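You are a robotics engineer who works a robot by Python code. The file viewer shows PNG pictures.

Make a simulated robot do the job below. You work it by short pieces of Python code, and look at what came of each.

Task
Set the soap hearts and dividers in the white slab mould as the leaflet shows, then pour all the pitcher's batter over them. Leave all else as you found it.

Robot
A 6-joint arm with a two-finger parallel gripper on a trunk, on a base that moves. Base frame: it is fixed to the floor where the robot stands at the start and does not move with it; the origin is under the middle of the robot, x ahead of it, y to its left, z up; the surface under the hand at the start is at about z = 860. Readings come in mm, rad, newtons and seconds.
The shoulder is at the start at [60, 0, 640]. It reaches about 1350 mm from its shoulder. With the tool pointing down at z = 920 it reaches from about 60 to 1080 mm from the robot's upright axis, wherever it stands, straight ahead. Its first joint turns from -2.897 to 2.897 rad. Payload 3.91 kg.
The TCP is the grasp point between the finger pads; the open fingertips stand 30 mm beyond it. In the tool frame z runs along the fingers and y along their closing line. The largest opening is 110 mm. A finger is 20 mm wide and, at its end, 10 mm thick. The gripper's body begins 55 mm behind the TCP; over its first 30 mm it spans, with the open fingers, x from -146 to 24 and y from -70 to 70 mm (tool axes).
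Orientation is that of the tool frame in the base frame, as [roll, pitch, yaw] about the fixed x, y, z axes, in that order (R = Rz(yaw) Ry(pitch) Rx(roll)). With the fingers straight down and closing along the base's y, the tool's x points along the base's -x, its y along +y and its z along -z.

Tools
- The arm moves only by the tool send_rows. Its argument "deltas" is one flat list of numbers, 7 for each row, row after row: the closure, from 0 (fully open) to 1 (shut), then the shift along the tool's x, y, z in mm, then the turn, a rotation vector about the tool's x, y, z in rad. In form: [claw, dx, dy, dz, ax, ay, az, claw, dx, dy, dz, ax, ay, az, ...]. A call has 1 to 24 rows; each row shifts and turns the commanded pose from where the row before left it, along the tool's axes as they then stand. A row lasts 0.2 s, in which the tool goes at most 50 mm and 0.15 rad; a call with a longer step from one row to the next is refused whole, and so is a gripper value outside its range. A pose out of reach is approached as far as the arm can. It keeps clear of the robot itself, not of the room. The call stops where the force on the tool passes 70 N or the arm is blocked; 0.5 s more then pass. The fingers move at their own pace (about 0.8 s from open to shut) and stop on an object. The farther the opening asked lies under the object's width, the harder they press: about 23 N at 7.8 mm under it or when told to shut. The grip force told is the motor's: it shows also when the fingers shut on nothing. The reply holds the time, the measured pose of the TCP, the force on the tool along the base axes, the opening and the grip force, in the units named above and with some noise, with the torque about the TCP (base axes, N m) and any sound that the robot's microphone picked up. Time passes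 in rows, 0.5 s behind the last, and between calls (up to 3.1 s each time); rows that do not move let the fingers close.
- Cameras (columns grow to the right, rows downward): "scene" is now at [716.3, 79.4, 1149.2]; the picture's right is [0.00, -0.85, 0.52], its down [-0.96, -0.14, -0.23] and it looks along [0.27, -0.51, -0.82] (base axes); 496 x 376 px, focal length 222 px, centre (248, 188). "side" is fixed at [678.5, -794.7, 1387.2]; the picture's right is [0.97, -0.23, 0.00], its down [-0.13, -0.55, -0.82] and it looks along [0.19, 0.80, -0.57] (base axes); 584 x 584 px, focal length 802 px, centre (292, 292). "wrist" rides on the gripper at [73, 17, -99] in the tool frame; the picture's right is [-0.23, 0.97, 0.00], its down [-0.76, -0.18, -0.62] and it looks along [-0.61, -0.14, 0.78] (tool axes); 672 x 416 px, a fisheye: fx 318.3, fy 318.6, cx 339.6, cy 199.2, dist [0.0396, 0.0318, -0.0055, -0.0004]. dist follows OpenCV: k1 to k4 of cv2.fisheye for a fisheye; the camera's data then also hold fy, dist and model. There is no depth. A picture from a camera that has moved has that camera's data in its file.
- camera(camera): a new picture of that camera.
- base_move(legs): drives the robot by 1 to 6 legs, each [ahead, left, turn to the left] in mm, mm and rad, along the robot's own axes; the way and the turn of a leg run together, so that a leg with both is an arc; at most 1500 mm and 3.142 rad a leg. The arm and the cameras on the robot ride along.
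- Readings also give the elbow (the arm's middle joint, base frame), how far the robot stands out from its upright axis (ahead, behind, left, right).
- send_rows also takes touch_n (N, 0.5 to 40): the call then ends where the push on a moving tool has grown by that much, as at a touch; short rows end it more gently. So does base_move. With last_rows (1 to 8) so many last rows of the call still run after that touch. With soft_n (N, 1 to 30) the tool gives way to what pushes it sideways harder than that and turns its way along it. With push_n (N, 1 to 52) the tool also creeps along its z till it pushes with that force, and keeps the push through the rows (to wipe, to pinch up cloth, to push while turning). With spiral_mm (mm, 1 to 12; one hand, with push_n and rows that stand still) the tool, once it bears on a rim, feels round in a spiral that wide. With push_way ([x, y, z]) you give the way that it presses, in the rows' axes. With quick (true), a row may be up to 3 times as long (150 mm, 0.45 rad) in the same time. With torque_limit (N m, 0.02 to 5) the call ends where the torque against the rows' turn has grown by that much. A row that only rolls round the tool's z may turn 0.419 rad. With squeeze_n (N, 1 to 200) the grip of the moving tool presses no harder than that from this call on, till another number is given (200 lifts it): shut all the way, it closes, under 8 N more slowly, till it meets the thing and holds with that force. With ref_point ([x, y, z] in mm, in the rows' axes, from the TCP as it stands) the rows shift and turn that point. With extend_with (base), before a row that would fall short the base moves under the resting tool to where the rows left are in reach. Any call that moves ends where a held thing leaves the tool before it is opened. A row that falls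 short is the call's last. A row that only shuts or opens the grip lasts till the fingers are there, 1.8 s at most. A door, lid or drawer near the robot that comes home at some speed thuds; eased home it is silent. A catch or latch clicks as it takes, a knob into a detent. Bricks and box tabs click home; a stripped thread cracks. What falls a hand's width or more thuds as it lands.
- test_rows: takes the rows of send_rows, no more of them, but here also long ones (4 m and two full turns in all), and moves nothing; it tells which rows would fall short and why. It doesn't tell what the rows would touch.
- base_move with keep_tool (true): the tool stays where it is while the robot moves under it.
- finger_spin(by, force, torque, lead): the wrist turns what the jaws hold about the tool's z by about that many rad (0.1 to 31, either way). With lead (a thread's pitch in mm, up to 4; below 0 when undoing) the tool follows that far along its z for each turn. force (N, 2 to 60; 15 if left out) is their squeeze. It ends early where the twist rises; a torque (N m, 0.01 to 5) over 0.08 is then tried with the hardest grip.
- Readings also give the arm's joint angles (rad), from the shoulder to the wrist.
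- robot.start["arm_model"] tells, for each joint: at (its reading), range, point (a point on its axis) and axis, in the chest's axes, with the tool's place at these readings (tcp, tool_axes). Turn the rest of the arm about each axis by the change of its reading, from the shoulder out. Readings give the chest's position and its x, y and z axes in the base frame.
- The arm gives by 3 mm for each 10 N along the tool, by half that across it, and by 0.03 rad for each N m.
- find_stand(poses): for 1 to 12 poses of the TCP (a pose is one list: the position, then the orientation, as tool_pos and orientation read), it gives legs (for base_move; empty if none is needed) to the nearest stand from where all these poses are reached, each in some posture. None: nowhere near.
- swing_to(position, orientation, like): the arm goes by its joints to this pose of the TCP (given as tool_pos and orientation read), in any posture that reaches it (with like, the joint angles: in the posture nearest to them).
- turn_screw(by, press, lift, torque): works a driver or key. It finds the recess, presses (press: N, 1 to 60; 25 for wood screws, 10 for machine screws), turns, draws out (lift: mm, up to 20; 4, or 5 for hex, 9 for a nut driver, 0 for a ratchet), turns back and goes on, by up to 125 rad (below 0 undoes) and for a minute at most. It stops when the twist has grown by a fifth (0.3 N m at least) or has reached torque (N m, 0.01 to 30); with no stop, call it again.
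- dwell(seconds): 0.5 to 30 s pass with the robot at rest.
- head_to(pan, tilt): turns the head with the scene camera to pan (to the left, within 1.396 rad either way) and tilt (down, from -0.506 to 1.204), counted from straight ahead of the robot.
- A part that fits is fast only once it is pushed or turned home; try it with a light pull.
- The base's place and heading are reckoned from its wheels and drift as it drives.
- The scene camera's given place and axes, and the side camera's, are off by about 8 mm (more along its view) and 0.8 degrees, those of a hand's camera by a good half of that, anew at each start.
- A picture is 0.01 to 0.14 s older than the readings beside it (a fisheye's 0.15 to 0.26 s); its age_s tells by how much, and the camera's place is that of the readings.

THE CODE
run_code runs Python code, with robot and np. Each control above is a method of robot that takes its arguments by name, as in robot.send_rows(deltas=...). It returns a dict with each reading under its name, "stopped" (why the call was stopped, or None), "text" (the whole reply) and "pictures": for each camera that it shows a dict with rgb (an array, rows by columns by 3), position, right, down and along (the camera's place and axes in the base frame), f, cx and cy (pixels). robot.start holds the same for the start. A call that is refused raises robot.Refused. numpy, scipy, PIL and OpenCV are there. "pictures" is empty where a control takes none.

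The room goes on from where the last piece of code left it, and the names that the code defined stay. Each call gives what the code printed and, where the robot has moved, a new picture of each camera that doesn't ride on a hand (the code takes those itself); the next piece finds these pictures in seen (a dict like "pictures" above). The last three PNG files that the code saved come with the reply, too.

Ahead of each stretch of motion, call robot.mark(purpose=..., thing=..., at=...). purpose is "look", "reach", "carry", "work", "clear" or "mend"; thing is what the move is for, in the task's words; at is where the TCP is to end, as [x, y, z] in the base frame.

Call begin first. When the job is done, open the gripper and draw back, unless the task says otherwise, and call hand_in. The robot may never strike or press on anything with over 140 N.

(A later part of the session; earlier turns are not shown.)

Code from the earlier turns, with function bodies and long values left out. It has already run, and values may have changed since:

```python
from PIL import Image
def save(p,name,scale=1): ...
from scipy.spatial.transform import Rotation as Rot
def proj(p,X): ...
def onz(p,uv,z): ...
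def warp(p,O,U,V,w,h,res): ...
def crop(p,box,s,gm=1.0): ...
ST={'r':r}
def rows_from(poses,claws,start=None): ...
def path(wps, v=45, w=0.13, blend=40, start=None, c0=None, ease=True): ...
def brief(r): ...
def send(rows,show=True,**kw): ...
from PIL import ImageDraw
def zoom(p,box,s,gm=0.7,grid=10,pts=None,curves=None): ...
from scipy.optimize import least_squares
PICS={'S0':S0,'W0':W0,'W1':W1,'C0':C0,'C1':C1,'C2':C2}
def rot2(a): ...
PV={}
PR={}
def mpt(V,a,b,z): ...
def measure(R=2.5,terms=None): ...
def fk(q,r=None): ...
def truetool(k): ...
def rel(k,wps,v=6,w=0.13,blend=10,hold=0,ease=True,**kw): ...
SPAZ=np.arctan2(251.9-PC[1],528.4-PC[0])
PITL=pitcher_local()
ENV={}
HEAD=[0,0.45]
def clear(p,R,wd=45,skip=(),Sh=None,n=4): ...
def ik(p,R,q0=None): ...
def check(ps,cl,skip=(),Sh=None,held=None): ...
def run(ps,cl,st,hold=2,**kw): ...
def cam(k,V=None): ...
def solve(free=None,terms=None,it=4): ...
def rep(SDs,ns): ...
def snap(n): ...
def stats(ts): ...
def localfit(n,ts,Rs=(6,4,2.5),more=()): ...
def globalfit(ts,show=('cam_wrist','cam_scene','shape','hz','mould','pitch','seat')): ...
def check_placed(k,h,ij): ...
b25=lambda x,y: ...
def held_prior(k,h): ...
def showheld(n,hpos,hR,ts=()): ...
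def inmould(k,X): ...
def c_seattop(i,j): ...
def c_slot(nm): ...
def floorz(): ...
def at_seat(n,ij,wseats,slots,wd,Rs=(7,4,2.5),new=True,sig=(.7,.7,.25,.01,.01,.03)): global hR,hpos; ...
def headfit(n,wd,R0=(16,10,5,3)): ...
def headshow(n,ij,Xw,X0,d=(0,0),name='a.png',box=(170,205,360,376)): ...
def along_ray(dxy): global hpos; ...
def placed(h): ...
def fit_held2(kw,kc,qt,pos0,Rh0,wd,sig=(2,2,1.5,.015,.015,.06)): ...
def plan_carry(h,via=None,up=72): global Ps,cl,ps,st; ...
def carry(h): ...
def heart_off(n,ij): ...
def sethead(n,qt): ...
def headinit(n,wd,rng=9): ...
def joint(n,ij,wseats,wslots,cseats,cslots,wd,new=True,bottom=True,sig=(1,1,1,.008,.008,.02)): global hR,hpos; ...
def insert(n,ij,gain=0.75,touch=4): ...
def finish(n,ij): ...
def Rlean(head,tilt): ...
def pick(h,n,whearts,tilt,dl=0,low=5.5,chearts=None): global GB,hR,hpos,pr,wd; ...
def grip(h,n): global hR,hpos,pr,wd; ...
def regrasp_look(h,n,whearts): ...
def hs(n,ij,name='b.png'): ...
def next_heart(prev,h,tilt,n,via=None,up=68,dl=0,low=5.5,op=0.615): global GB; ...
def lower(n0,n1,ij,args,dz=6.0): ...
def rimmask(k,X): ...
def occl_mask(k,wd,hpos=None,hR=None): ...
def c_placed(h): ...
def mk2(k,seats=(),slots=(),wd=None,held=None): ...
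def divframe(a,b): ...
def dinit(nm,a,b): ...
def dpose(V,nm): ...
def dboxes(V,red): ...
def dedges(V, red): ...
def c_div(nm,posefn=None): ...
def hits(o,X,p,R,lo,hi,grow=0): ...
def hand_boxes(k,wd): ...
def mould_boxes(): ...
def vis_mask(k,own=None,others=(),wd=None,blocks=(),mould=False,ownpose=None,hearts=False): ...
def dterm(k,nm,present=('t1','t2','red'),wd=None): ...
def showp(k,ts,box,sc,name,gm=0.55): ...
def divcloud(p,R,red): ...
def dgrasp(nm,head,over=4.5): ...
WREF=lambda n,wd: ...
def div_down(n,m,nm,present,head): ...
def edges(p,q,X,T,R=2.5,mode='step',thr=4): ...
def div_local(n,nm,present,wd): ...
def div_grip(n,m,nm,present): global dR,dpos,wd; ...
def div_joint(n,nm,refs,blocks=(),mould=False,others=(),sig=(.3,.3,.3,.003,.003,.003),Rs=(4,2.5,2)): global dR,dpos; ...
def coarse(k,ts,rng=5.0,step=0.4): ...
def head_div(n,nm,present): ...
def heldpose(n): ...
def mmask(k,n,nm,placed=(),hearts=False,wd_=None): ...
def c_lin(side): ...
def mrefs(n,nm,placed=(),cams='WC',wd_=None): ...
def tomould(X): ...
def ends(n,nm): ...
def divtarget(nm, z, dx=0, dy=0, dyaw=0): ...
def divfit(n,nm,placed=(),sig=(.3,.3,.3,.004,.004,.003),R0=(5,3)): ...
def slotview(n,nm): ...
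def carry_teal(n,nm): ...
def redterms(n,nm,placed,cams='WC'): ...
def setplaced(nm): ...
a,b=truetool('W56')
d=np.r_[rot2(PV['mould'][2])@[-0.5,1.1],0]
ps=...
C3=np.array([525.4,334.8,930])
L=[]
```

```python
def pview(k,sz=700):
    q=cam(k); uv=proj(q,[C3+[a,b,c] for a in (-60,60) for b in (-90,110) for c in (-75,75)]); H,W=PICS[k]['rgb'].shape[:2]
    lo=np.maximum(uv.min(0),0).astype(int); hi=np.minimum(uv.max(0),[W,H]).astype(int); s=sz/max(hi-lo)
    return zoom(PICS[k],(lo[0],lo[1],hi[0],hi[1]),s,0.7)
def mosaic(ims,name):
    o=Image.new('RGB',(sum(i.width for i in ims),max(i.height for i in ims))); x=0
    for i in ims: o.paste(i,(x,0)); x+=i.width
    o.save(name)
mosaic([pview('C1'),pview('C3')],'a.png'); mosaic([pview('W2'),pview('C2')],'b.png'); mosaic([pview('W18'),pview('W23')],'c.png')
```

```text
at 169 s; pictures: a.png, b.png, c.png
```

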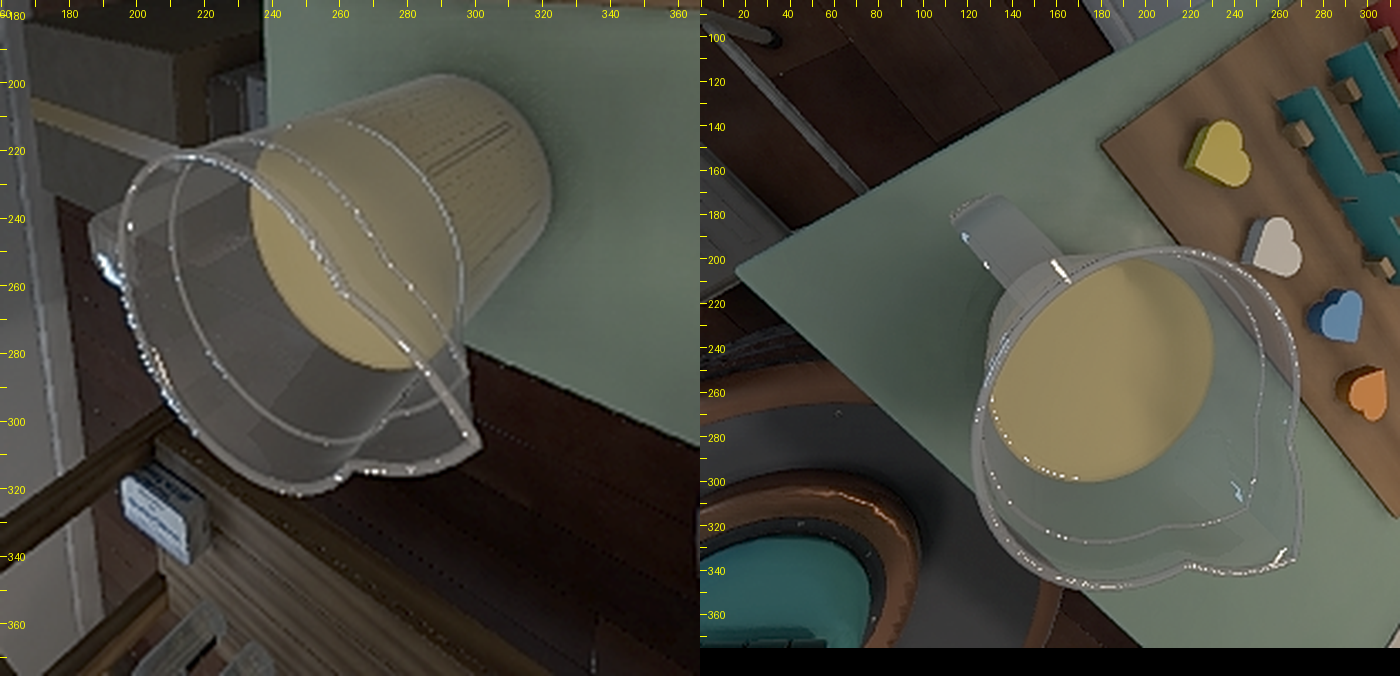

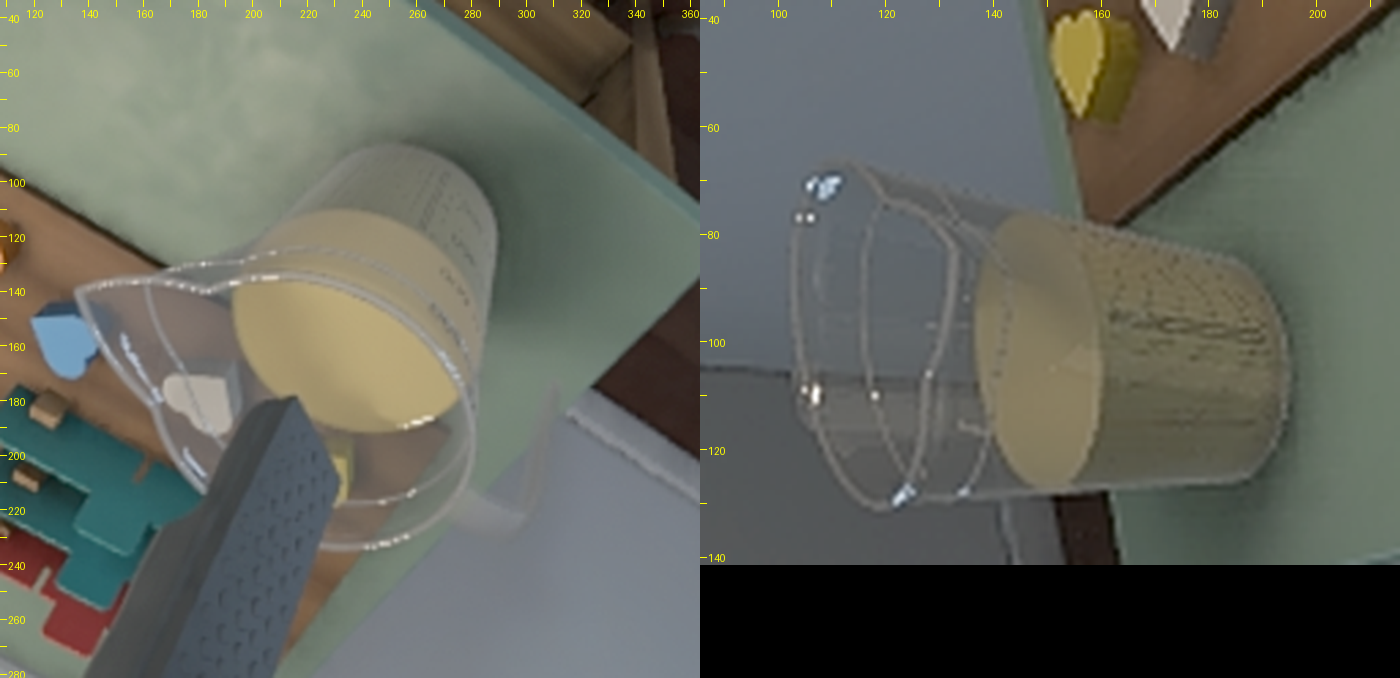

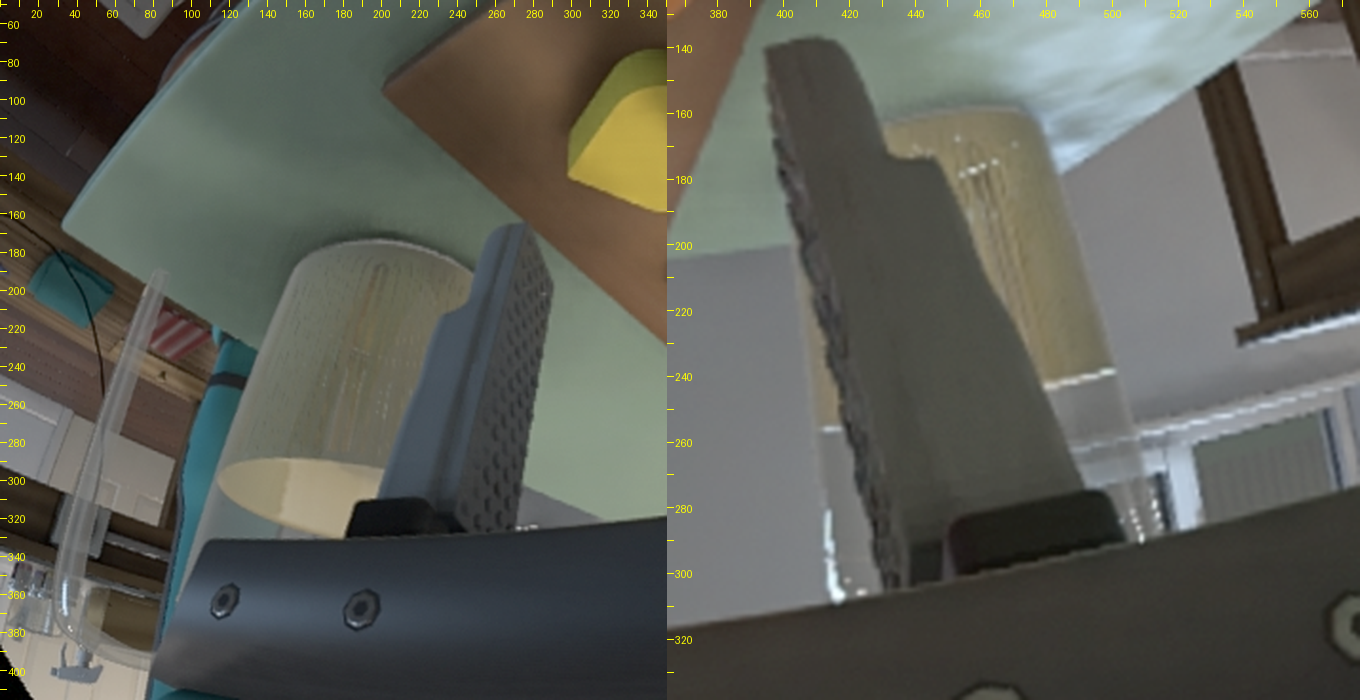

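```python
PCv=np.array([525.4,334.8,860.]); u=np.array([np.cos(np.radians(SPAZ)),np.sin(np.radians(SPAZ)),0]) if abs(SPAZ)>4 else np.array([np.cos(SPAZ),np.sin(SPAZ),0]); print(u)
def pw(k):
    q=cam(k); im=Image.fromarray((255*(warp(q,PCv-u*120+[0,0,160],u,[0,0,-1],220,170,3)/255.)**0.7).astype(np.uint8)); d=ImageDraw.Draw(im)
    for s in range(-120,101,20): d.line([((s+120)*3,0),((s+120)*3,8)],fill=(255,255,0)); d.text(((s+120)*3-6,10),str(s),fill=(255,255,0))
    for z in range(0,161,20): d.line([(0,(160-z)*3),(8,(160-z)*3)],fill=(255,255,0)); d.text((10,(160-z)*3-5),str(z),fill=(255,255,0))
    for s,z in [(43.5,0),(-43.5,0),(53.5,140),(-53.5,140),(83,140.8)]: X,Y=(s+120)*3,(160-z)*3; d.ellipse([X-2,Y-2,X+2,Y+2],fill=(255,0,0))
    return im
mosaic([pw('W18'),pw('W2')],'a.png'); mosaic([pw('C1'),pw('W51')],'b.png')
ims=[]
for k in PICS:
    if k.startswith('S') and k in('S57','S44'): ims.append(zoom(PICS[k],(0,40,70,190),5,0.7))
mosaic(ims,'c.png')
```

```text
[ 0.04 -1.    0.  ]
at 169 s; pictures: a.png, b.png, c.png
```

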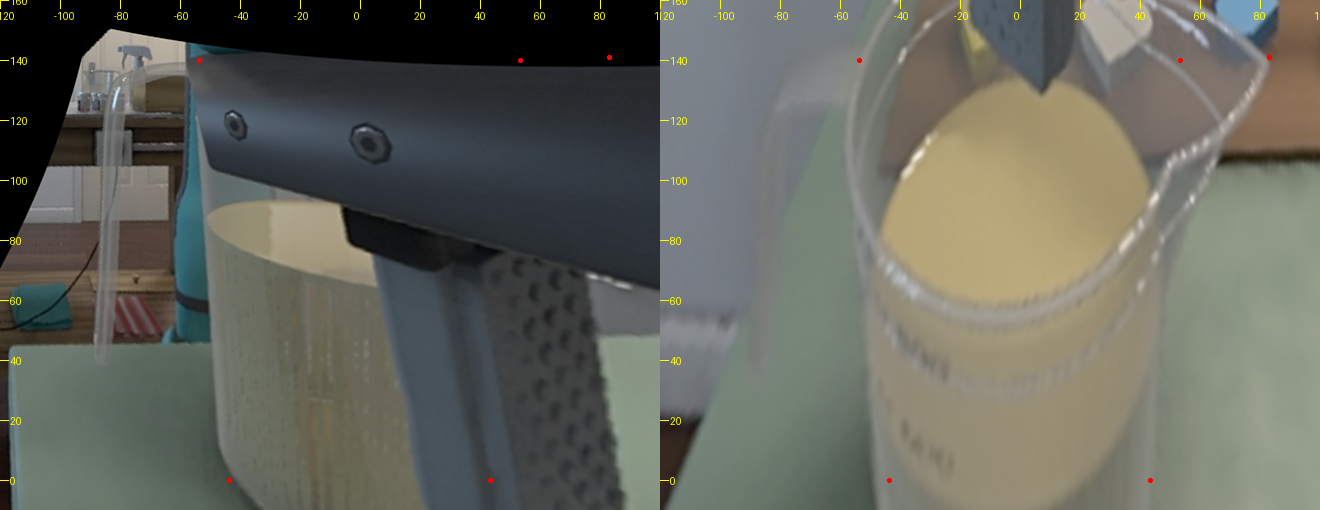

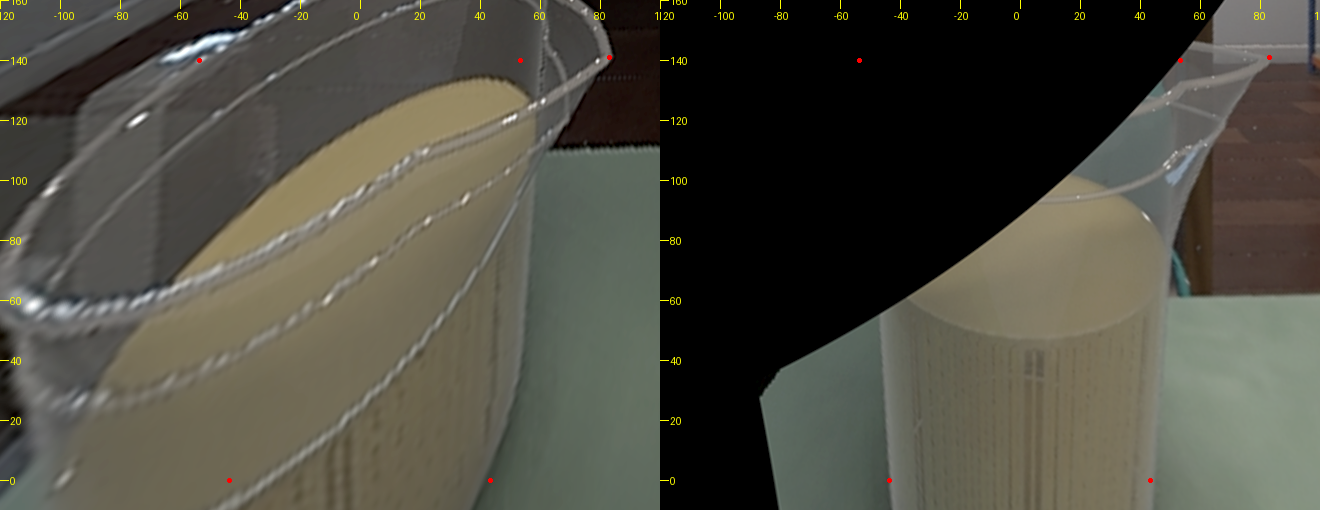

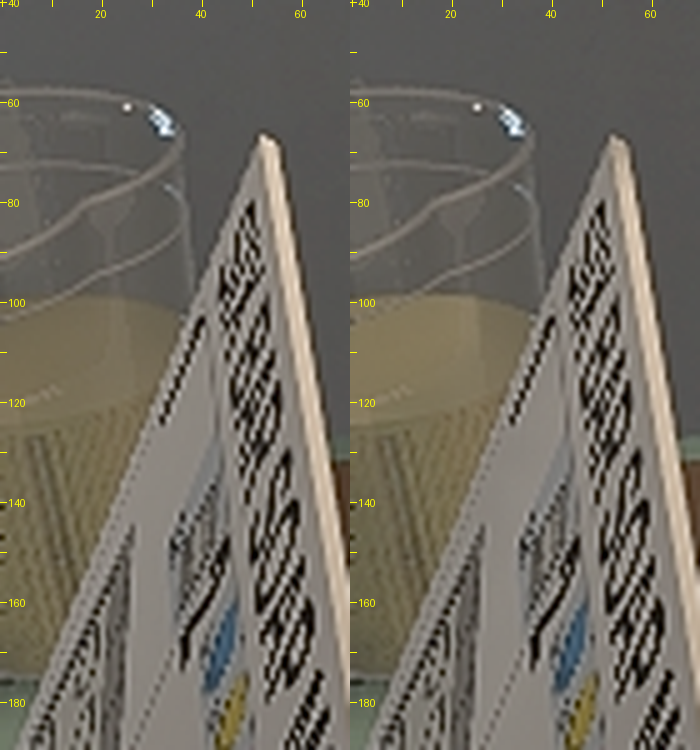

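```python
setplaced('t1')
HEAD0=list(HEAD); HEAD[:]=[0,-0.3]
def Rh(psi,al):
    al=np.radians(al); return Rot.from_euler('z',psi,degrees=True)*Rot.from_matrix(np.array([[-np.sin(al),0,-np.cos(al)],[0,1,0],[np.cos(al),0,-np.sin(al)]]).T)
def rbody(z): return np.interp(z,[0,82,140],[44,49,53.5])
LIP=np.array([83,0,140.8])
def pitloc():
    P=[]
    for z in np.linspace(0,140,21):
        for a in np.radians(np.arange(0,360,7.5)):
            aa=abs((a+np.pi)%(2*np.pi)-np.pi); r=rbody(z)+max(0,(z-82)/58)**1.3*29.5*max(0,1-aa/0.62)**1.5; P.append((r*np.cos(a),r*np.sin(a),z))
    for y in (-11,0,11):
        for s in np.linspace(54,80,6): P.append((-s,y,137))
        for z in np.linspace(36,135,20): P+= [(-np.interp(z,[36,135],[85,79]),y,z),(-np.interp(z,[36,135],[89,83]),y,z)]
    return np.array(P)
PL=pitloc(); SP=np.degrees(np.arctan2(u[1],u[0])); RP0=Rot.from_euler('z',SP,degrees=True)
ENV['pitcher']=RP0.apply(PL)+PCv
def grasp(psi,al,h,short):
    R=Rh(psi,al); f=np.array([np.cos(np.radians(psi)),np.sin(np.radians(psi)),0]); return PCv+[0,0,h]-R.apply([0,0,short]),R,f
def ikpath(ps,q0):
    qs=[];q=q0
    for p,R in ps: q=ik(p,R,q); qs.append(q)
    return np.array(qs)
q_now=np.array(ST['r']['joint angles']); a,b=truetool('W57')
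for psi in (-10,2,15):
  for al in (5,12,20):
    g,R,f=grasp(psi,al,62,10); pre=g-f*70
    ps,_=path([(a+[0,0,100],b,0),(np.array([600,230,1150.]),R,0),(pre+[0,0,150],R,0),(pre,R,0)],v=45,w=0.15,start=(a,b),c0=0)
    qs=ikpath(ps,q_now); qg=ik(g,R,qs[-1]); print(psi,al,'pre',qs[-1],'g',qg,'maxstep',np.abs(np.diff(qs,axis=0)).max().round(2),clear(g,R,110,n=5))
print(ENV['table'].min(0),ENV['table'].max(0),ENV['table'].shape)
```

```text
-10 5 pre [-0.01 -0.6   0.    2.66 -1.64  1.26  2.05] g [ 0.27 -0.52  0.    2.62 -1.82  1.02  2.14] maxstep 0.58 [(7, 'pitcher', 'finger'), (10, 'pitcher', 'body'), (21, 'table', 'wcam'), (35, 'pitcher', 'head'), (42, 'table', 'body')]
-10 12 pre [ 0.01 -0.62  0.    2.62 -1.51  1.19  1.95] g [ 0.29 -0.54  0.    2.58 -1.65  0.94  2.  ] maxstep 0.48 [(5, 'pitcher', 'body'), (7, 'pitcher', 'finger'), (29, 'table', 'wcam'), (40, 'pitcher', 'head'), (49, 'table', 'body')]
-10 20 pre [ 0.05 -0.64  0.    2.57 -1.35  1.13  1.81] g [ 0.31 -0.56  0.    2.53 -1.45  0.87  1.81] maxstep 0.38 [(-1, 'pitcher', 'body'), (7, 'pitcher', 'finger'), (41, 'table', 'wcam'), (46, 'pitcher', 'head'), (59, 'table', 'body')]
2 5 pre [ 0.15 -0.74  0.    2.71 -1.77  0.92  2.  ] g [ 0.41 -0.6   0.    2.66 -2.04  0.72  2.22] maxstep 1.26 [(7, 'pitcher', 'finger'), (10, 'pitcher', 'body'), (28, 'table', 'wcam'), (35, 'pitcher', 'head'), (42, 'table', 'body')]
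2 12 pre [ 0.16 -0.76  0.    2.66 -1.59  0.86  1.83] g [ 0.42 -0.62  0.    2.61 -1.81  0.63  2.01] maxstep 0.54 [(5, 'pitcher', 'body'), (7, 'pitcher', 'finger'), (37, 'table', 'wcam'), (40, 'pitcher', 'head'), (49, 'table', 'body')]
2 20 pre [ 0.2  -0.76  0.    2.61 -1.35  0.8   1.63] g [ 0.44 -0.63  0.    2.56 -1.49  0.56  1.7 ] maxstep 0.32 [(-1, 'pitcher', 'body'), (7, 'pitcher', 'finger'), (46, 'pitcher', 'head'), (49, 'table', 'wcam'), (59, 'table', 'body')]
15 5 pre [ 0.53 -0.85  0.    2.73 -2.22  0.36  2.28] g [ 0.64 -0.65  0.    2.68 -2.67  0.41  2.72] maxstep 1.68 [(7, 'pitcher', 'finger'), (10, 'pitcher', 'body'), (26, 'table', 'wcam'), (35, 'pitcher', 'head'), (42, 'table', 'body')]
15 12 pre [ 0.54 -0.85  0.    2.69 -1.74  0.27  1.8 ] g [ 0.64 -0.67  0.    2.63 -2.37  0.25  2.42] maxstep 0.69 [(5, 'pitcher', 'body'), (7, 'pitcher', 'finger'), (34, 'table', 'wcam'), (40, 'pitcher', 'head'), (49, 'table', 'body')]
15 20 pre [ 0.56 -0.84  0.    2.63 -1.06  0.28  1.13] g [ 0.65 -0.67  0.    2.58 -1.49  0.16  1.54] maxstep 0.42 [(-1, 'pitcher', 'body'), (7, 'pitcher', 'finger'), (45, 'table', 'wcam'), (46, 'pitcher', 'head'), (59, 'table', 'body')]
[ 440. -560.  860.] [1025.  448.  860.] (2760, 3)
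at 169 s; pictures: none, as the robot has not moved
```

```python
def stand(x,y,h):
    c,s=np.cos(h),np.sin(h); return {'chest position':[x+58*c,y+58*s,640.],'chest axes':[[c,s,0],[-s,c,0],[0,0,1.]]}
II=[0,1,3,4,5,6]
def ik2(p,R,q0,rb):
    q0=np.array(q0,float)
    def f_(x):
        q=q0.copy(); q[II]=x; T=fk(q,rb); return np.r_[(T[:3,3]-p)/200,(Rot.from_matrix(T[:3,:3])*R.inv()).as_rotvec()]
    so=least_squares(f_,q0[II],method='lm'); q=q0.copy(); q[II]=so.x; return q
def pourpose(L,phi,th,G):
    Rp=Rot.from_euler('z',phi,degrees=True)*Rot.from_euler('y',th,degrees=True); o=np.array(L,float)-Rp.apply(LIP); return o+Rp.apply(G[0]),Rp*G[1],o,Rp
def inhand(g,R): return RP0.inv().apply(g-PCv),RP0.inv()*R
from scipy.spatial import cKDTree
KD={k:cKDTree(v) for k,v in ENV.items()}
def pclear(o,Rp,skip=('pitcher',)):
    P=Rp.apply(PL)+o; out=[(round(float(P[:,2].min()-868)),'board')]
    for k in KD:
        if k not in skip and k!='table': out.append((round(float(KD[k].query(P)[0].min())),k))
    return sorted(out)[:2]
CELL=[(1,1),(-1,1),(-1,0),(-1,-1),(1,-1),(1,0)]; THS=[38,52,62,70,78,110]; ZS=[972,965,960,958,958,958]
for base in [(0,150,1.085),(-30,130,1.085),(0,0,0.)]:
  rb=stand(*base); Sh=np.array(rb['chest position'])
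  for psi,al in ((2,12),):
    g,R,f=grasp(psi,al,62,11); G=inhand(g,R); q=np.array([0.4+base[2]-1.085,-0.4,0,2.4,-1.6,0.6,1.8]); qp=ik2(g-f*70,R,q,rb); qg=ik2(g,R,qp,rb); print(base,psi,al,'pre',qp,'g',qg)
    for phi in (-100,-120,-140,-160):
        W=[pourpose(mpt(PV,41.5*i,63*j,z),phi,th,G) for (i,j),th,z in zip(CELL,THS,ZS)]
        w0=pourpose(mpt(PV,41.5,150,1075),phi,0,G)
        ps,_=path([(g+[0,0,70],R,1),(w0[0],w0[1],1)]+[(w[0],w[1],1) for w in W],v=80,w=0.25,blend=1,start=(g,R),c0=1,ease=False); q=qg; qs=[]
        for p_,R_ in ps: q=ik2(p_,R_,q,rb); qs.append(q)
        qs=np.array(qs); cs=sorted(c+(i,) for i,w in enumerate(W) for c in clear(w[0],w[1],96,('pitcher',),Sh,2))[:3]
        print('  phi',phi,'min',qs.min(0)[II],'max',qs.max(0)[II],cs,sorted(c for w in W for c in pclear(w[2],w[3]))[:2])
```

```text
(0, 150, 1.085) 2 12 pre [ 0.56 -0.52  0.    2.57 -2.    0.53  2.17] g [ 0.67 -0.38  0.    2.49 -2.23  0.48  2.38]
  phi -100 min [ 0.68 -0.43  1.83 -4.07  0.26  2.07] max [ 1.52  0.17  2.39 -1.96  0.63  5.74] [(-54, 'leaflet', 'wrist', 3), (-43, 'leaflet', 'forearm', 4), (-42, 'leaflet', 'forearm', 3)] [(17, 'board'), (25, 't1')]
  phi -120 min [ 0.68 -0.43  1.8  -3.14  0.39  2.02] max [ 1.41  0.19  2.38 -1.83  0.59  4.97] [(-8, 'leaflet', 'wrist', 3), (1, 'leaflet', 'forearm', 3), (11, 'mould', 'finger', 0)] [(17, 'board'), (17, 'mould')]
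  phi -140 min [ 0.68 -0.43  1.7  -2.28  0.41  1.91] max [ 1.32  0.28  2.38 -1.6   0.92  4.27] [(9, 'mould', 'finger', 0), (14, 'mould', 'finger', 1), (14, 'red', 'finger', 3)] [(15, 'mould'), (16, 'mould')]
  phi -160 min [ 0.67 -0.43  1.51 -1.94  0.42  1.88] max [ 1.27  0.41  2.39 -1.45  1.27  3.97] [(8, 'mould', 'finger', 0), (12, 't1', 'finger', 2), (13, 't1', 'body', 3)] [(1, 'mould'), (13, 'wall')]
(-30, 130, 1.085) 2 12 pre [ 0.55 -0.44  0.    2.53 -2.05  0.55  2.23] g [ 0.65 -0.31  0.    2.44 -2.24  0.51  2.4 ]
  phi -100 min [ 0.66 -0.36  1.79 -4.02  0.26  2.11] max [ 1.48  0.2   2.34 -1.99  0.59  5.7 ] [(-54, 'leaflet', 'wrist', 3), (-43, 'leaflet', 'forearm', 4), (-42, 'leaflet', 'forearm', 3)] [(17, 'board'), (25, 't1')]
  phi -120 min [ 0.66 -0.36  1.75 -3.03  0.38  1.99] max [ 1.37  0.23  2.34 -1.79  0.61  4.88] [(-8, 'leaflet', 'wrist', 3), (0, 'leaflet', 'forearm', 3), (11, 'mould', 'finger', 0)] [(17, 'board'), (17, 'mould')]
  phi -140 min [ 0.66 -0.36  1.63 -2.23  0.44  1.88] max [ 1.28  0.33  2.34 -1.58  0.94  4.22] [(9, 'mould', 'finger', 0), (14, 'mould', 'finger', 1), (14, 'red', 'finger', 3)] [(15, 'mould'), (16, 'mould')]
  phi -160 min [ 0.65 -0.36  1.42 -1.97  0.44  1.86] max [ 1.24  0.46  2.34 -1.43  1.29  3.94] [(8, 'mould', 'finger', 0), (12, 't1', 'finger', 2), (13, 't1', 'body', 3)] [(1, 'mould'), (13, 'wall')]
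(0, 0, 0.0) 2 12 pre [-1.05 -0.26  0.    2.41 -1.7   0.99  2.12] g [-0.9  -0.18  0.    2.34 -1.8   0.87  2.17]
  phi -100 min [-0.89 -0.24  1.96 -3.5   0.4   1.97] max [ 0.12  0.06  2.25 -1.68  0.84  5.26] [(-54, 'leaflet', 'wrist', 3), (-44, 'leaflet', 'forearm', 5), (-42, 'leaflet', 'forearm', 3)] [(17, 'board'), (25, 't1')]
  phi -120 min [-0.89 -0.24  1.82 -2.48  0.51  1.94] max [ 0.    0.17  2.25 -1.65  0.86  4.46] [(-9, 'leaflet', 'forearm', 4), (-8, 'leaflet', 'wrist', 3), (-6, 'leaflet', 'forearm', 3)] [(17, 'board'), (17, 'mould')]
  phi -140 min [-0.89 -0.23  1.68 -2.02  0.81  1.9 ] max [-0.07  0.29  2.25 -1.49  1.18  4.08] [(9, 'mould', 'finger', 0), (14, 'mould', 'finger', 1), (14, 'red', 'finger', 3)] [(15, 'mould'), (16, 'mould')]
  phi -160 min [-0.89 -0.24  1.46 -1.79  0.85  1.91] max [-0.09  0.42  2.25 -1.37  1.5   3.91] [(8, 'mould', 'finger', 0), (12, 't1', 'finger', 2), (13, 't1', 'body', 3)] [(1, 'mould'), (13, 'wall')]
at 169 s; pictures: none, as the robot has not moved
```

```python
print(onz(cam('C3'),np.array([[17,205],[100,282],[200,370],[120,143]],float),860))
# remaining volume against tilt
xs=np.arange(-55,85,1.)+.5; ys=np.arange(-55,55,1.)+.5; zs=np.arange(3,141,1.)+.5
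X_,Y_,Z_=np.meshgrid(xs,ys,zs,indexing='ij'); aa=np.abs(np.arctan2(Y_,X_))
ins=np.hypot(X_,Y_)<rbody(Z_)-2+np.maximum(0,(Z_-82)/58)**1.3*29.5*np.maximum(0,1-aa/0.62)**1.5
VX,VZ=X_[ins],Z_[ins]; V0=(VZ<82).sum()/1000; print('V0',V0)
def Vrem(th):
    t=np.radians(th); hh=-VX*np.sin(t)+VZ*np.cos(t)
    zz=np.linspace(3,140.8,60); ss=rbody(zz)-2+np.maximum(0,(zz-82)/58)**1.3*29.5; crest=(-ss*np.sin(t)+zz*np.cos(t))[zz>60].max()
    return (hh<crest).sum()/1000
TH_=np.arange(30,92,3.); VR=np.array([Vrem(t) for t in TH_]); print(np.c_[TH_,VR].T)
print('equal shares',np.interp(-V0*(1-np.arange(7)/6),-VR,TH_))
HEAD[:]=[0,-0.25]
for base in [(122,150),(60,74),(40,49),(20,25)]:
    rb=stand(*base,1.085); g,R,f=grasp(2,12,62,11); qp=ik2(g-f*70,R,[0.4,-0.4,0,2.4,1.3,-0.8,-1.0],rb); print(base,qp,ik2(g,R,qp,rb))
```

```text
[[439.03 447.94 860.  ]
 [439.58 340.02 860.  ]
 [444.42 156.99 860.  ]
 [545.71 451.72 860.  ]]
V0 493.992
[[ 30.    33.    36.    39.    42.    45.    48.    51.    54.    57.
   60.    63.    66.    69.    72.    75.    78.    81.    84.    87.
   90.  ]
 [592.35 550.   505.46 458.58 408.6  356.52 296.75 236.61 180.25 137.06
  106.1   83.    65.21  51.19  40.2   31.54  25.03  20.38  17.94  19.61
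   25.68]]
equal shares [36.73 41.82 46.36 50.48 55.08 63.11 90.  ]
(122, 150) [ 0.17 -0.76  0.    2.66  1.56 -0.86 -1.31] [ 0.43 -0.62  0.    2.62  1.34 -0.63 -1.14]
(60, 74) [ 0.18 -0.51  0.    2.57  1.43 -0.86 -1.11] [ 0.35 -0.4   0.    2.5   1.26 -0.72 -1.  ]
(40, 49) [ 0.18 -0.44  0.    2.53  1.4  -0.86 -1.07] [ 0.34 -0.34  0.    2.46  1.25 -0.74 -0.97]
(20, 25) [ 0.18 -0.37  0.    2.49  1.37 -0.86 -1.03] [ 0.33 -0.27  0.    2.42  1.24 -0.75 -0.95]
at 169 s; pictures: none, as the robot has not moved
```

```python
HEAD[:]=HEAD0
a,b=truetool('W57'); g,Rg,f=grasp(2,12,62,11); pre=g-f*70; DB=np.array([102,125,0.])
P0=a+[0,70,130]; q0=ik(P0,b); tgt=pre+DB; tgt[2]=1110; q1=ik(tgt,Rg,[0.1,-0.5,0,2.3,1.0,-0.6,-1.0]); print(q0,q1,tgt)
for s in np.linspace(0,1,11):
    T=fk(q0+(q1-q0)*s); print(np.round(T[:3,3]),np.round(T[:3,2],2),clear(T[:3,3],Rot.from_matrix(T[:3,:3]),110,n=3))
p1,c1=path([(a+[0,0,28],b,0.91)],v=9.5,start=(a,b),ease=False,c0=0.91)
p2,c2=path([(a+[0,4,62],b,0.8),(P0,b,0.0)],v=30,blend=18,start=p1[-1],c0=0.91); check(p1+p2,c1+c2); print(np.round(c2,2),[np.round(p-a).tolist() for p,_ in p2])
```

```text
[ 1.37  0.12  0.    1.42 -0.01  1.6  -0.37] [ 0.17 -0.47  0.    2.19  1.71 -0.86 -1.55] [ 546.69  456.98 1110.  ]
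[ 784.    8. 1076.] [-0. -0. -1.] [(93, 'leaflet', 'wcam'), (107, 'wall', 'head'), (112, 't1', 'finger')]
[ 821.  117. 1081.] [ 0.25  0.12 -0.96] [(84, 'wall', 'head'), (138, 'mould', 'finger'), (148, 'leaflet', 'wcam')]
[ 837.  225. 1099.] [ 0.45  0.28 -0.85] [(85, 'wall', 'head'), (136, 'wall', 'finger'), (159, 'wall', 'body')]
[ 833.  322. 1125.] [ 0.61  0.41 -0.68] [(113, 'wall', 'head'), (127, 'wall', 'finger'), (166, 'wall', 'body')]
[ 812.  401. 1156.] [ 0.71  0.51 -0.48] [(142, 'wall', 'finger'), (158, 'pitcher', 'wcam'), (158, 'wall', 'head')]
[ 779.  457. 1183.] [ 0.79  0.54 -0.29] [(146, 'pitcher', 'wcam'), (174, 'wall', 'finger'), (188, 'pitcher', 'wrist')]
[ 739.  491. 1200.] [ 0.85  0.5  -0.14] [(140, 'pitcher', 'wcam'), (171, 'pitcher', 'wrist'), (183, 'pitcher', 'forearm')]
[ 695.  504. 1202.] [ 0.91  0.42 -0.05] [(125, 'pitcher', 'wcam'), (157, 'pitcher', 'wrist'), (169, 'pitcher', 'forearm')]
[ 649.  500. 1187.] [ 0.95  0.3  -0.04] [(110, 'pitcher', 'wcam'), (150, 'pitcher', 'wrist'), (162, 'pitcher', 'forearm')]
[ 600.  483. 1155.] [ 0.98  0.17 -0.09] [(92, 'pitcher', 'wcam'), (134, 'pitcher', 'body'), (150, 'pitcher', 'finger')]
[ 547.  457. 1110.] [ 0.98  0.03 -0.21] [(96, 'pitcher', 'body'), (97, 'pitcher', 'finger'), (97, 'pitcher', 'wcam')]
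rows 9 clear [(0, 0, 'red', 'finger'), (4, 0, 't1', 'finger'), (32, 0, 'leaflet', 'forearm'), (41, 0, 'hG', 'finger'), (41, 0, 'hV', 'finger'), (43, 0, 'hP', 'finger')]
   q min [ 1.37  0.12  0.    1.42 -0.01  1.38 -0.47] max [ 1.47  0.16  0.    1.6  -0.01  1.6  -0.37] step [0.03 0.01 0.   0.04 0.   0.04 0.03]
[0.86 0.75 0.53 0.32 0.1  0.  ] [[0.0, 2.0, 42.0], [0.0, 10.0, 65.0], [0.0, 26.0, 85.0], [0.0, 44.0, 103.0], [0.0, 62.0, 122.0], [0.0, 70.0, 130.0]]
at 169 s; pictures: none, as the robot has not moved
```

```python
rb=stand(20,25,1.085); Sh=np.array(rb['chest position'])
P0=np.array([785,215,1085.]); q0=ik(P0,b); tgt=pre.copy(); tgt[2]=1085; q1=ik2(tgt,Rg,[0.18,-0.37,0,2.3,1.37,-0.86,-1.0],rb); print(q0,q1,tgt)
for s in np.linspace(0,1,4): print('drive',clear(P0-DB*s,b,110,Sh=np.array(ST['r']['chest position'])-DB*s,n=3))
for s in np.linspace(0,1,11):
    T=fk(q0+(q1-q0)*s,rb); print(np.round(T[:3,3]),np.round(T[:3,2],2),clear(T[:3,3],Rot.from_matrix(T[:3,:3]),110,Sh=Sh,n=3))
# what is behind the base
ims=[]
for k in PICS:
    if k[0] in 'WC':
        try: q=cam(k)
        except: continue
        H,W=PICS[k]['rgb'].shape[:2]; X=np.array([[-280,-100,100.],[-100,-280,100]]); uv=proj(q,X)
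        if (((X-q['position'])@q['along']>0)&(uv[:,0]>0)&(uv[:,0]<W)&(uv[:,1]>0)&(uv[:,1]<H)).all(): print(k,end=' ')
print({k:robot.start[k] for k in ('stands out','robot x, y, heading')})
```

```text
[ 1.05  0.08  0.    1.46 -0.01  1.6  -0.06] [ 0.18 -0.47  0.    2.24  1.68 -0.85 -1.49] [ 444.69  331.98 1085.  ]
drive [(99, 'wall', 'head'), (179, 'wall', 'wrist'), (185, 'table', 'upper')]
drive [(135, 'wall', 'head'), (172, 'mould', 'finger'), (179, 'leaflet', 'body')]
drive [(126, 'leaflet', 'body'), (137, 'leaflet', 'finger'), (153, 'mould', 'finger')]
drive [(72, 'leaflet', 'body'), (83, 'leaflet', 'finger'), (137, 'leaflet', 'wcam')]
[ 682.   93. 1088.] [ 0. -0. -1.] [(75, 'leaflet', 'body'), (86, 'leaflet', 'finger'), (141, 'leaflet', 'wcam')]
[ 689.  184. 1087.] [ 0.2   0.18 -0.96] [(128, 'pitcher', 'finger'), (145, 'leaflet', 'body'), (160, 'leaflet', 'finger')]
[ 683.  268. 1099.] [ 0.36  0.37 -0.85] [(109, 'pitcher', 'finger'), (144, 'pitcher', 'wcam'), (147, 'pitcher', 'body')]
[ 666.  340. 1120.] [ 0.49  0.53 -0.69] [(120, 'pitcher', 'wcam'), (127, 'pitcher', 'finger'), (145, 'pitcher', 'body')]
[ 643.  392. 1144.] [ 0.59  0.63 -0.51] [(114, 'pitcher', 'wcam'), (149, 'pitcher', 'body'), (159, 'pitcher', 'finger')]
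[ 615.  424. 1166.] [ 0.69  0.65 -0.32] [(110, 'pitcher', 'wcam'), (154, 'pitcher', 'body'), (167, 'pitcher', 'finger')]
[ 585.  434. 1179.] [ 0.77  0.61 -0.17] [(101, 'pitcher', 'wcam'), (155, 'pitcher', 'body'), (162, 'pitcher', 'wrist')]
[ 554.  427. 1178.] [ 0.86  0.51 -0.08] [(95, 'pitcher', 'wcam'), (154, 'pitcher', 'body'), (159, 'pitcher', 'wrist')]
[ 522.  405. 1162.] [ 0.93  0.37 -0.06] [(92, 'pitcher', 'wcam'), (133, 'pitcher', 'body'), (143, 'pitcher', 'finger')]
[ 486.  372. 1130.] [ 0.97  0.21 -0.11] [(104, 'pitcher', 'wcam'), (110, 'pitcher', 'body'), (115, 'pitcher', 'finger')]
[ 445.  332. 1085.] [ 0.98  0.03 -0.21] [(73, 'pitcher', 'finger'), (109, 'pitcher', 'body'), (141, 'pitcher', 'wcam')]
C4 C5 W18 W18g W18h W19 W20 W21 W22 W33 W34 W35 W36 W37 W38 W39 W40 W41 W42 W43 W44 W45 W46 W51 W52 W53 {'stands out': [729.0, 305.0, 305.0, 305.0], 'robot x, y, heading': [-1.0, -2.7, -0.004]}
at 169 s; pictures: none, as the robot has not moved
```

```python
a,b=truetool('W57'); P0=np.array([785,215,1090.])
robot.mark(purpose='clear',thing='teal divider',at=[float(x) for x in a+[0,0,60]])
p1,c1=path([(a+[0,0,28],b,0.915)],v=9.5,start=(a,b),ease=False,c0=0.915)
p2,c2=path([(a+[0,4,62],b,0.8),(P0,b,0.0)],v=40,blend=18,start=p1[-1],c0=0.915)
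r=send([[0.915,0,0,0,0,0,0]]+rows_from(p1,c1,start=(a,b)))
robot.mark(purpose='reach',thing='pitcher',at=[float(x) for x in g])
r=run(p2,c2,p1[-1],hold=0); snap('58')
crop(PICS['S58'],(140,190,390,380),4,0.7).save('c.png'); save(PICS['W58'],'a.png',1.5)
```

```text
{'time_s': 170.8, 'stopped': None, 'tool_pos': [787.7, -59.3, 971.7], 'orientation': [-3.139, -0.006, -3.058], 'contact_force': [0.0, -0.3, -0.4], 'moment': [0.01, 0.02, 0.01], 'width': 10.0, 'gripper_force': 0.1}
    ['joint angles: [1.468, 0.164, 0.0, 1.562, -0.003, 1.419, -0.471]', 'elbow: [278.2, 147.9, 1216.3]', "joints allow a turn about the tool's z of: [3.491, -2.443]"]
{'time_s': 173.1, 'stopped': None, 'tool_pos': [787.5, 215.9, 1086.5], 'orientation': [-3.137, -0.005, -3.058], 'contact_force': [-0.3, 0.1, 0.0], 'moment': [0.0, 0.02, -0.01], 'width': 109.9, 'gripper_force': 0.0}
    ['joint angles: [1.058, 0.082, 0.0, 1.449, -0.002, 1.614, -0.063]', 'elbow: [240.6, 203.3, 1226.1]', "joints allow a turn about the tool's z of: [2.967, -2.793]"]
   true [ 785.83  215.31 1090.11] err [0.83 0.31 0.11] [-0.04  0.11 -0.08]
at 173 s; pictures: scene, side, c.png, a.png
```

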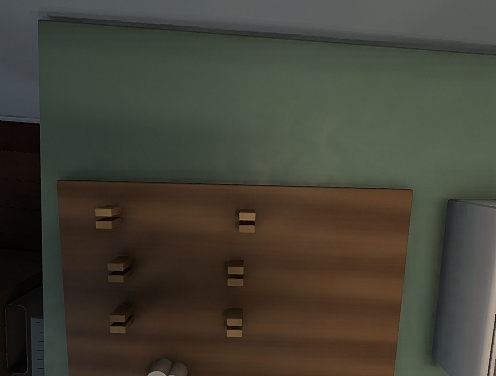

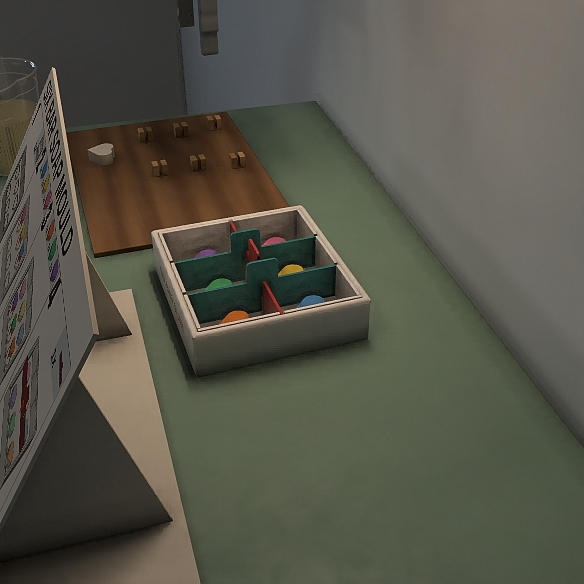

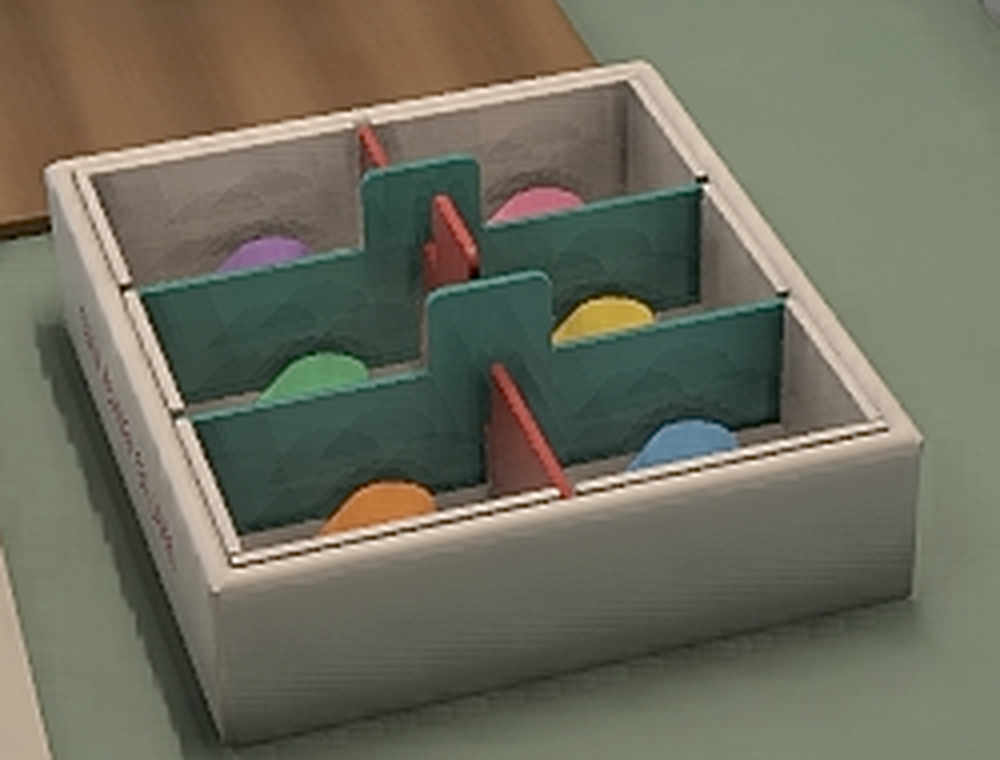

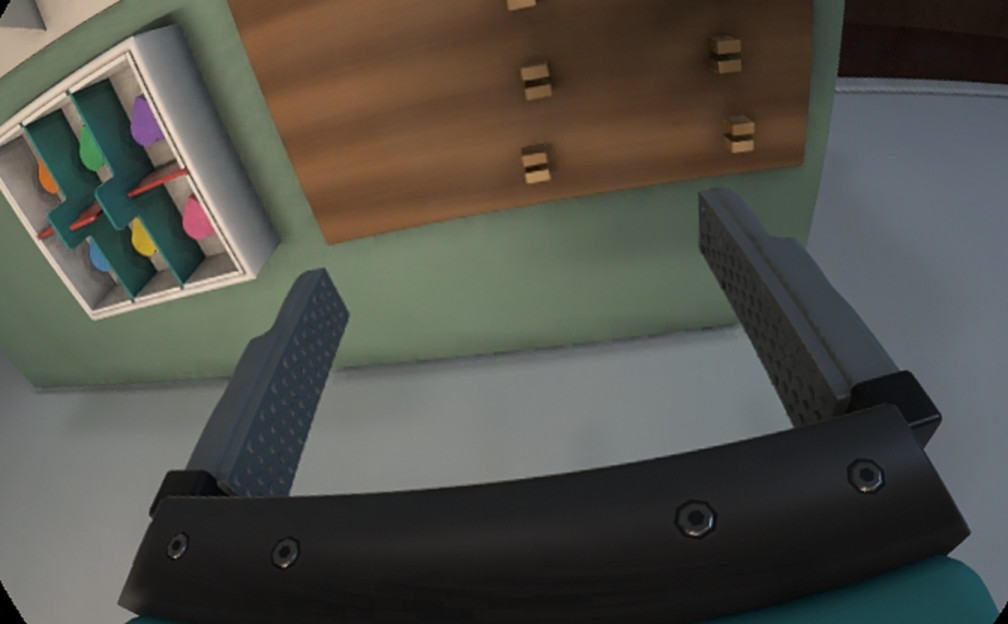

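```python
k='S58'; ts=[]
for nm in ('red','t1','t2'):
    ts.append(dict(pic=k,fn=c_div(nm),deps=['D'+nm],mode='chroma',sd=0.5,mask=vis_mask(k,nm,[x for x in ('red','t1','t2') if x!=nm],None,(),True,None,True),name=nm))
for R_ in (2.5,2): measure(R_,ts); S=solve(free=['Dred','Dt1','Dt2'],terms=ts,it=3)
for nm in ('red','t1','t2'): print(nm,tomould(PV['D'+nm][:3]),np.degrees(PV['D'+nm][3:]))
x,y,h=ST['r']['robot x, y, heading']; d=np.array([20-x,25-y]); leg=[float(d@[np.cos(h),np.sin(h)]),float(d@[-np.sin(h),np.cos(h)]),0.]; print(leg)
r=robot.base_move(legs=[leg]); ST['r']=r; brief(r); print(r['robot x, y, heading'],r['chest position'])
snap('59'); save(PICS['W59'],'a.png',1.5)
```

```text
red [[  0.43   0.03 871.5 ]] [1.14 0.02 0.07]
t1 [[ -0.15  31.44 870.9 ]] [ 2.25 -0.11  0.05]
t2 [[  0.03 -31.65 870.94]] [ 1.19  0.04 -0.  ]
[-158.29319181325968, 31.653047650590835, 0.0]
{'time_s': 174.8, 'stopped': None, 'tool_pos': [687.4, 94.0, 1087.6], 'orientation': [-3.14, -0.005, -3.054], 'contact_force': [0.0, 0.7, 0.5], 'moment': [-0.02, -0.02, 0.0], 'width': 109.9, 'gripper_force': 0.1}
    ['joint angles: [1.059, 0.082, 0.0, 1.447, 0.0, 1.614, -0.063]', 'elbow: [142.4, 83.1, 1226.2]']
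[18.9, 28.3, 1.085] [49.3, 79.8, 640.0]
at 175 s; pictures: scene, side, a.png
```

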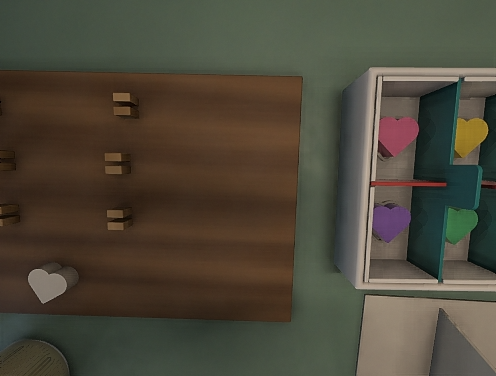

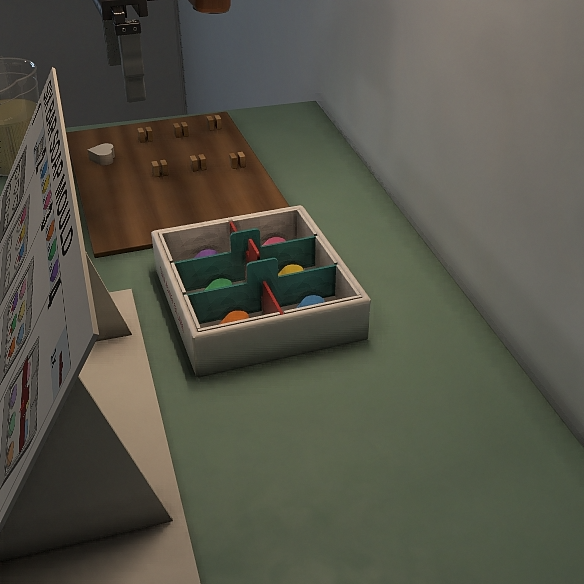

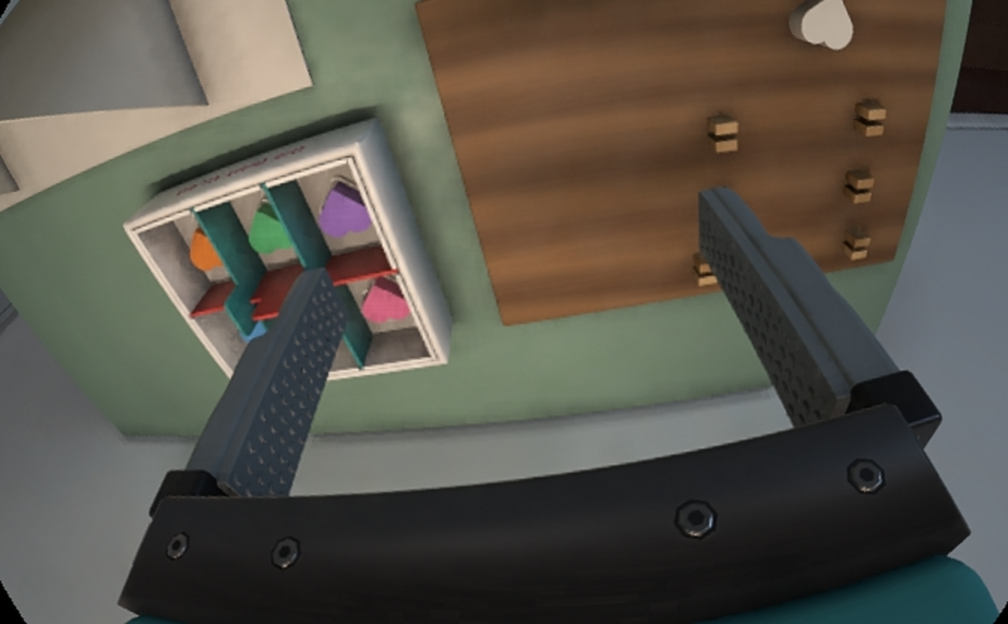

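```python
n='59'; PR['hand_'+n]=(np.zeros(6),np.array([6,6,2.,.003,.003,.01]))
tw=mrefs(n,None,('red','t1','t2'),'W',wd_=110)+WREF(n,110)
k='W59'
tw+=[dict(pic=k,fn=c_div(nm),deps=[],mode='chroma',sd=0.5,mask=vis_mask(k,nm,[x for x in ('red','t1','t2') if x!=nm],110,(),True,None,True),name=nm) for nm in ('red','t1','t2')]
for R_ in (7,5,3,2): measure(R_,tw); S=solve(free=['hand_'+n],terms=tw,it=3)
stats(tw); rep(S,['hand_'+n]); showp(k,tw,(60,0,620,280),2,'a.png')
tgt=pre.copy(); tgt[2]=1100; q0=np.array(ST['r']['joint angles']); q1=ik(tgt,Rg,[0.18,-0.37,0,2.3,1.37,-0.86,-1.0]); print(q0,q1)
for s in np.linspace(0,1,6):
    T=fk(q0+(q1-q0)*s); print(np.round(T[:3,3]),clear(T[:3,3],Rot.from_matrix(T[:3,:3]),110,n=2))
```

```text
[('W59', 'setP', 35, 0.43), ('W59', 'setB', 0, None), ('W59', 'setY', 0, None), ('W59', 'setO', 24, 0.47), ('W59', 'setG', 30, 0.59), ('W59', 'setV', 37, 0.3), ('W59', 'slotB+', 8, 0.19), ('W59', 'slotB-', 0, None), ('W59', 'slotF+', 0, None), ('W59', 'slotF-', 0, None), ('W59', 'slotL', 0, None), ('W59', 'slotR', 8, 0.11), ('W59', 'hW', 36, 0.06), ('W59', 'red', 42, 0.38), ('W59', 't1', 50, 0.88), ('W59', 't2', 35, 0.56)]
hand_59 [ 0.25 -2.24 -1.22 -0.01  0.03  0.09] +- [0.68 0.73 0.27 0.09 0.13 0.04]
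[ 1.06  0.08  0.    1.45  0.    1.61 -0.06] [ 0.18 -0.48  0.    2.22  1.7  -0.85 -1.53]
[ 689.   93. 1090.] [(79, 'leaflet', 'body'), (89, 'leaflet', 'finger')]
[ 689.  270. 1106.] [(119, 'pitcher', 'finger'), (151, 'pitcher', 'wcam')]
[ 647.  395. 1156.] [(123, 'pitcher', 'wcam'), (162, 'pitcher', 'body')]
[ 588.  436. 1195.] [(114, 'pitcher', 'wcam'), (171, 'pitcher', 'body')]
[ 523.  405. 1179.] [(103, 'pitcher', 'wcam'), (149, 'pitcher', 'body')]
[ 445.  332. 1100.] [(87, 'pitcher', 'finger'), (119, 'pitcher', 'body')]
at 175 s; pictures: a.png
```

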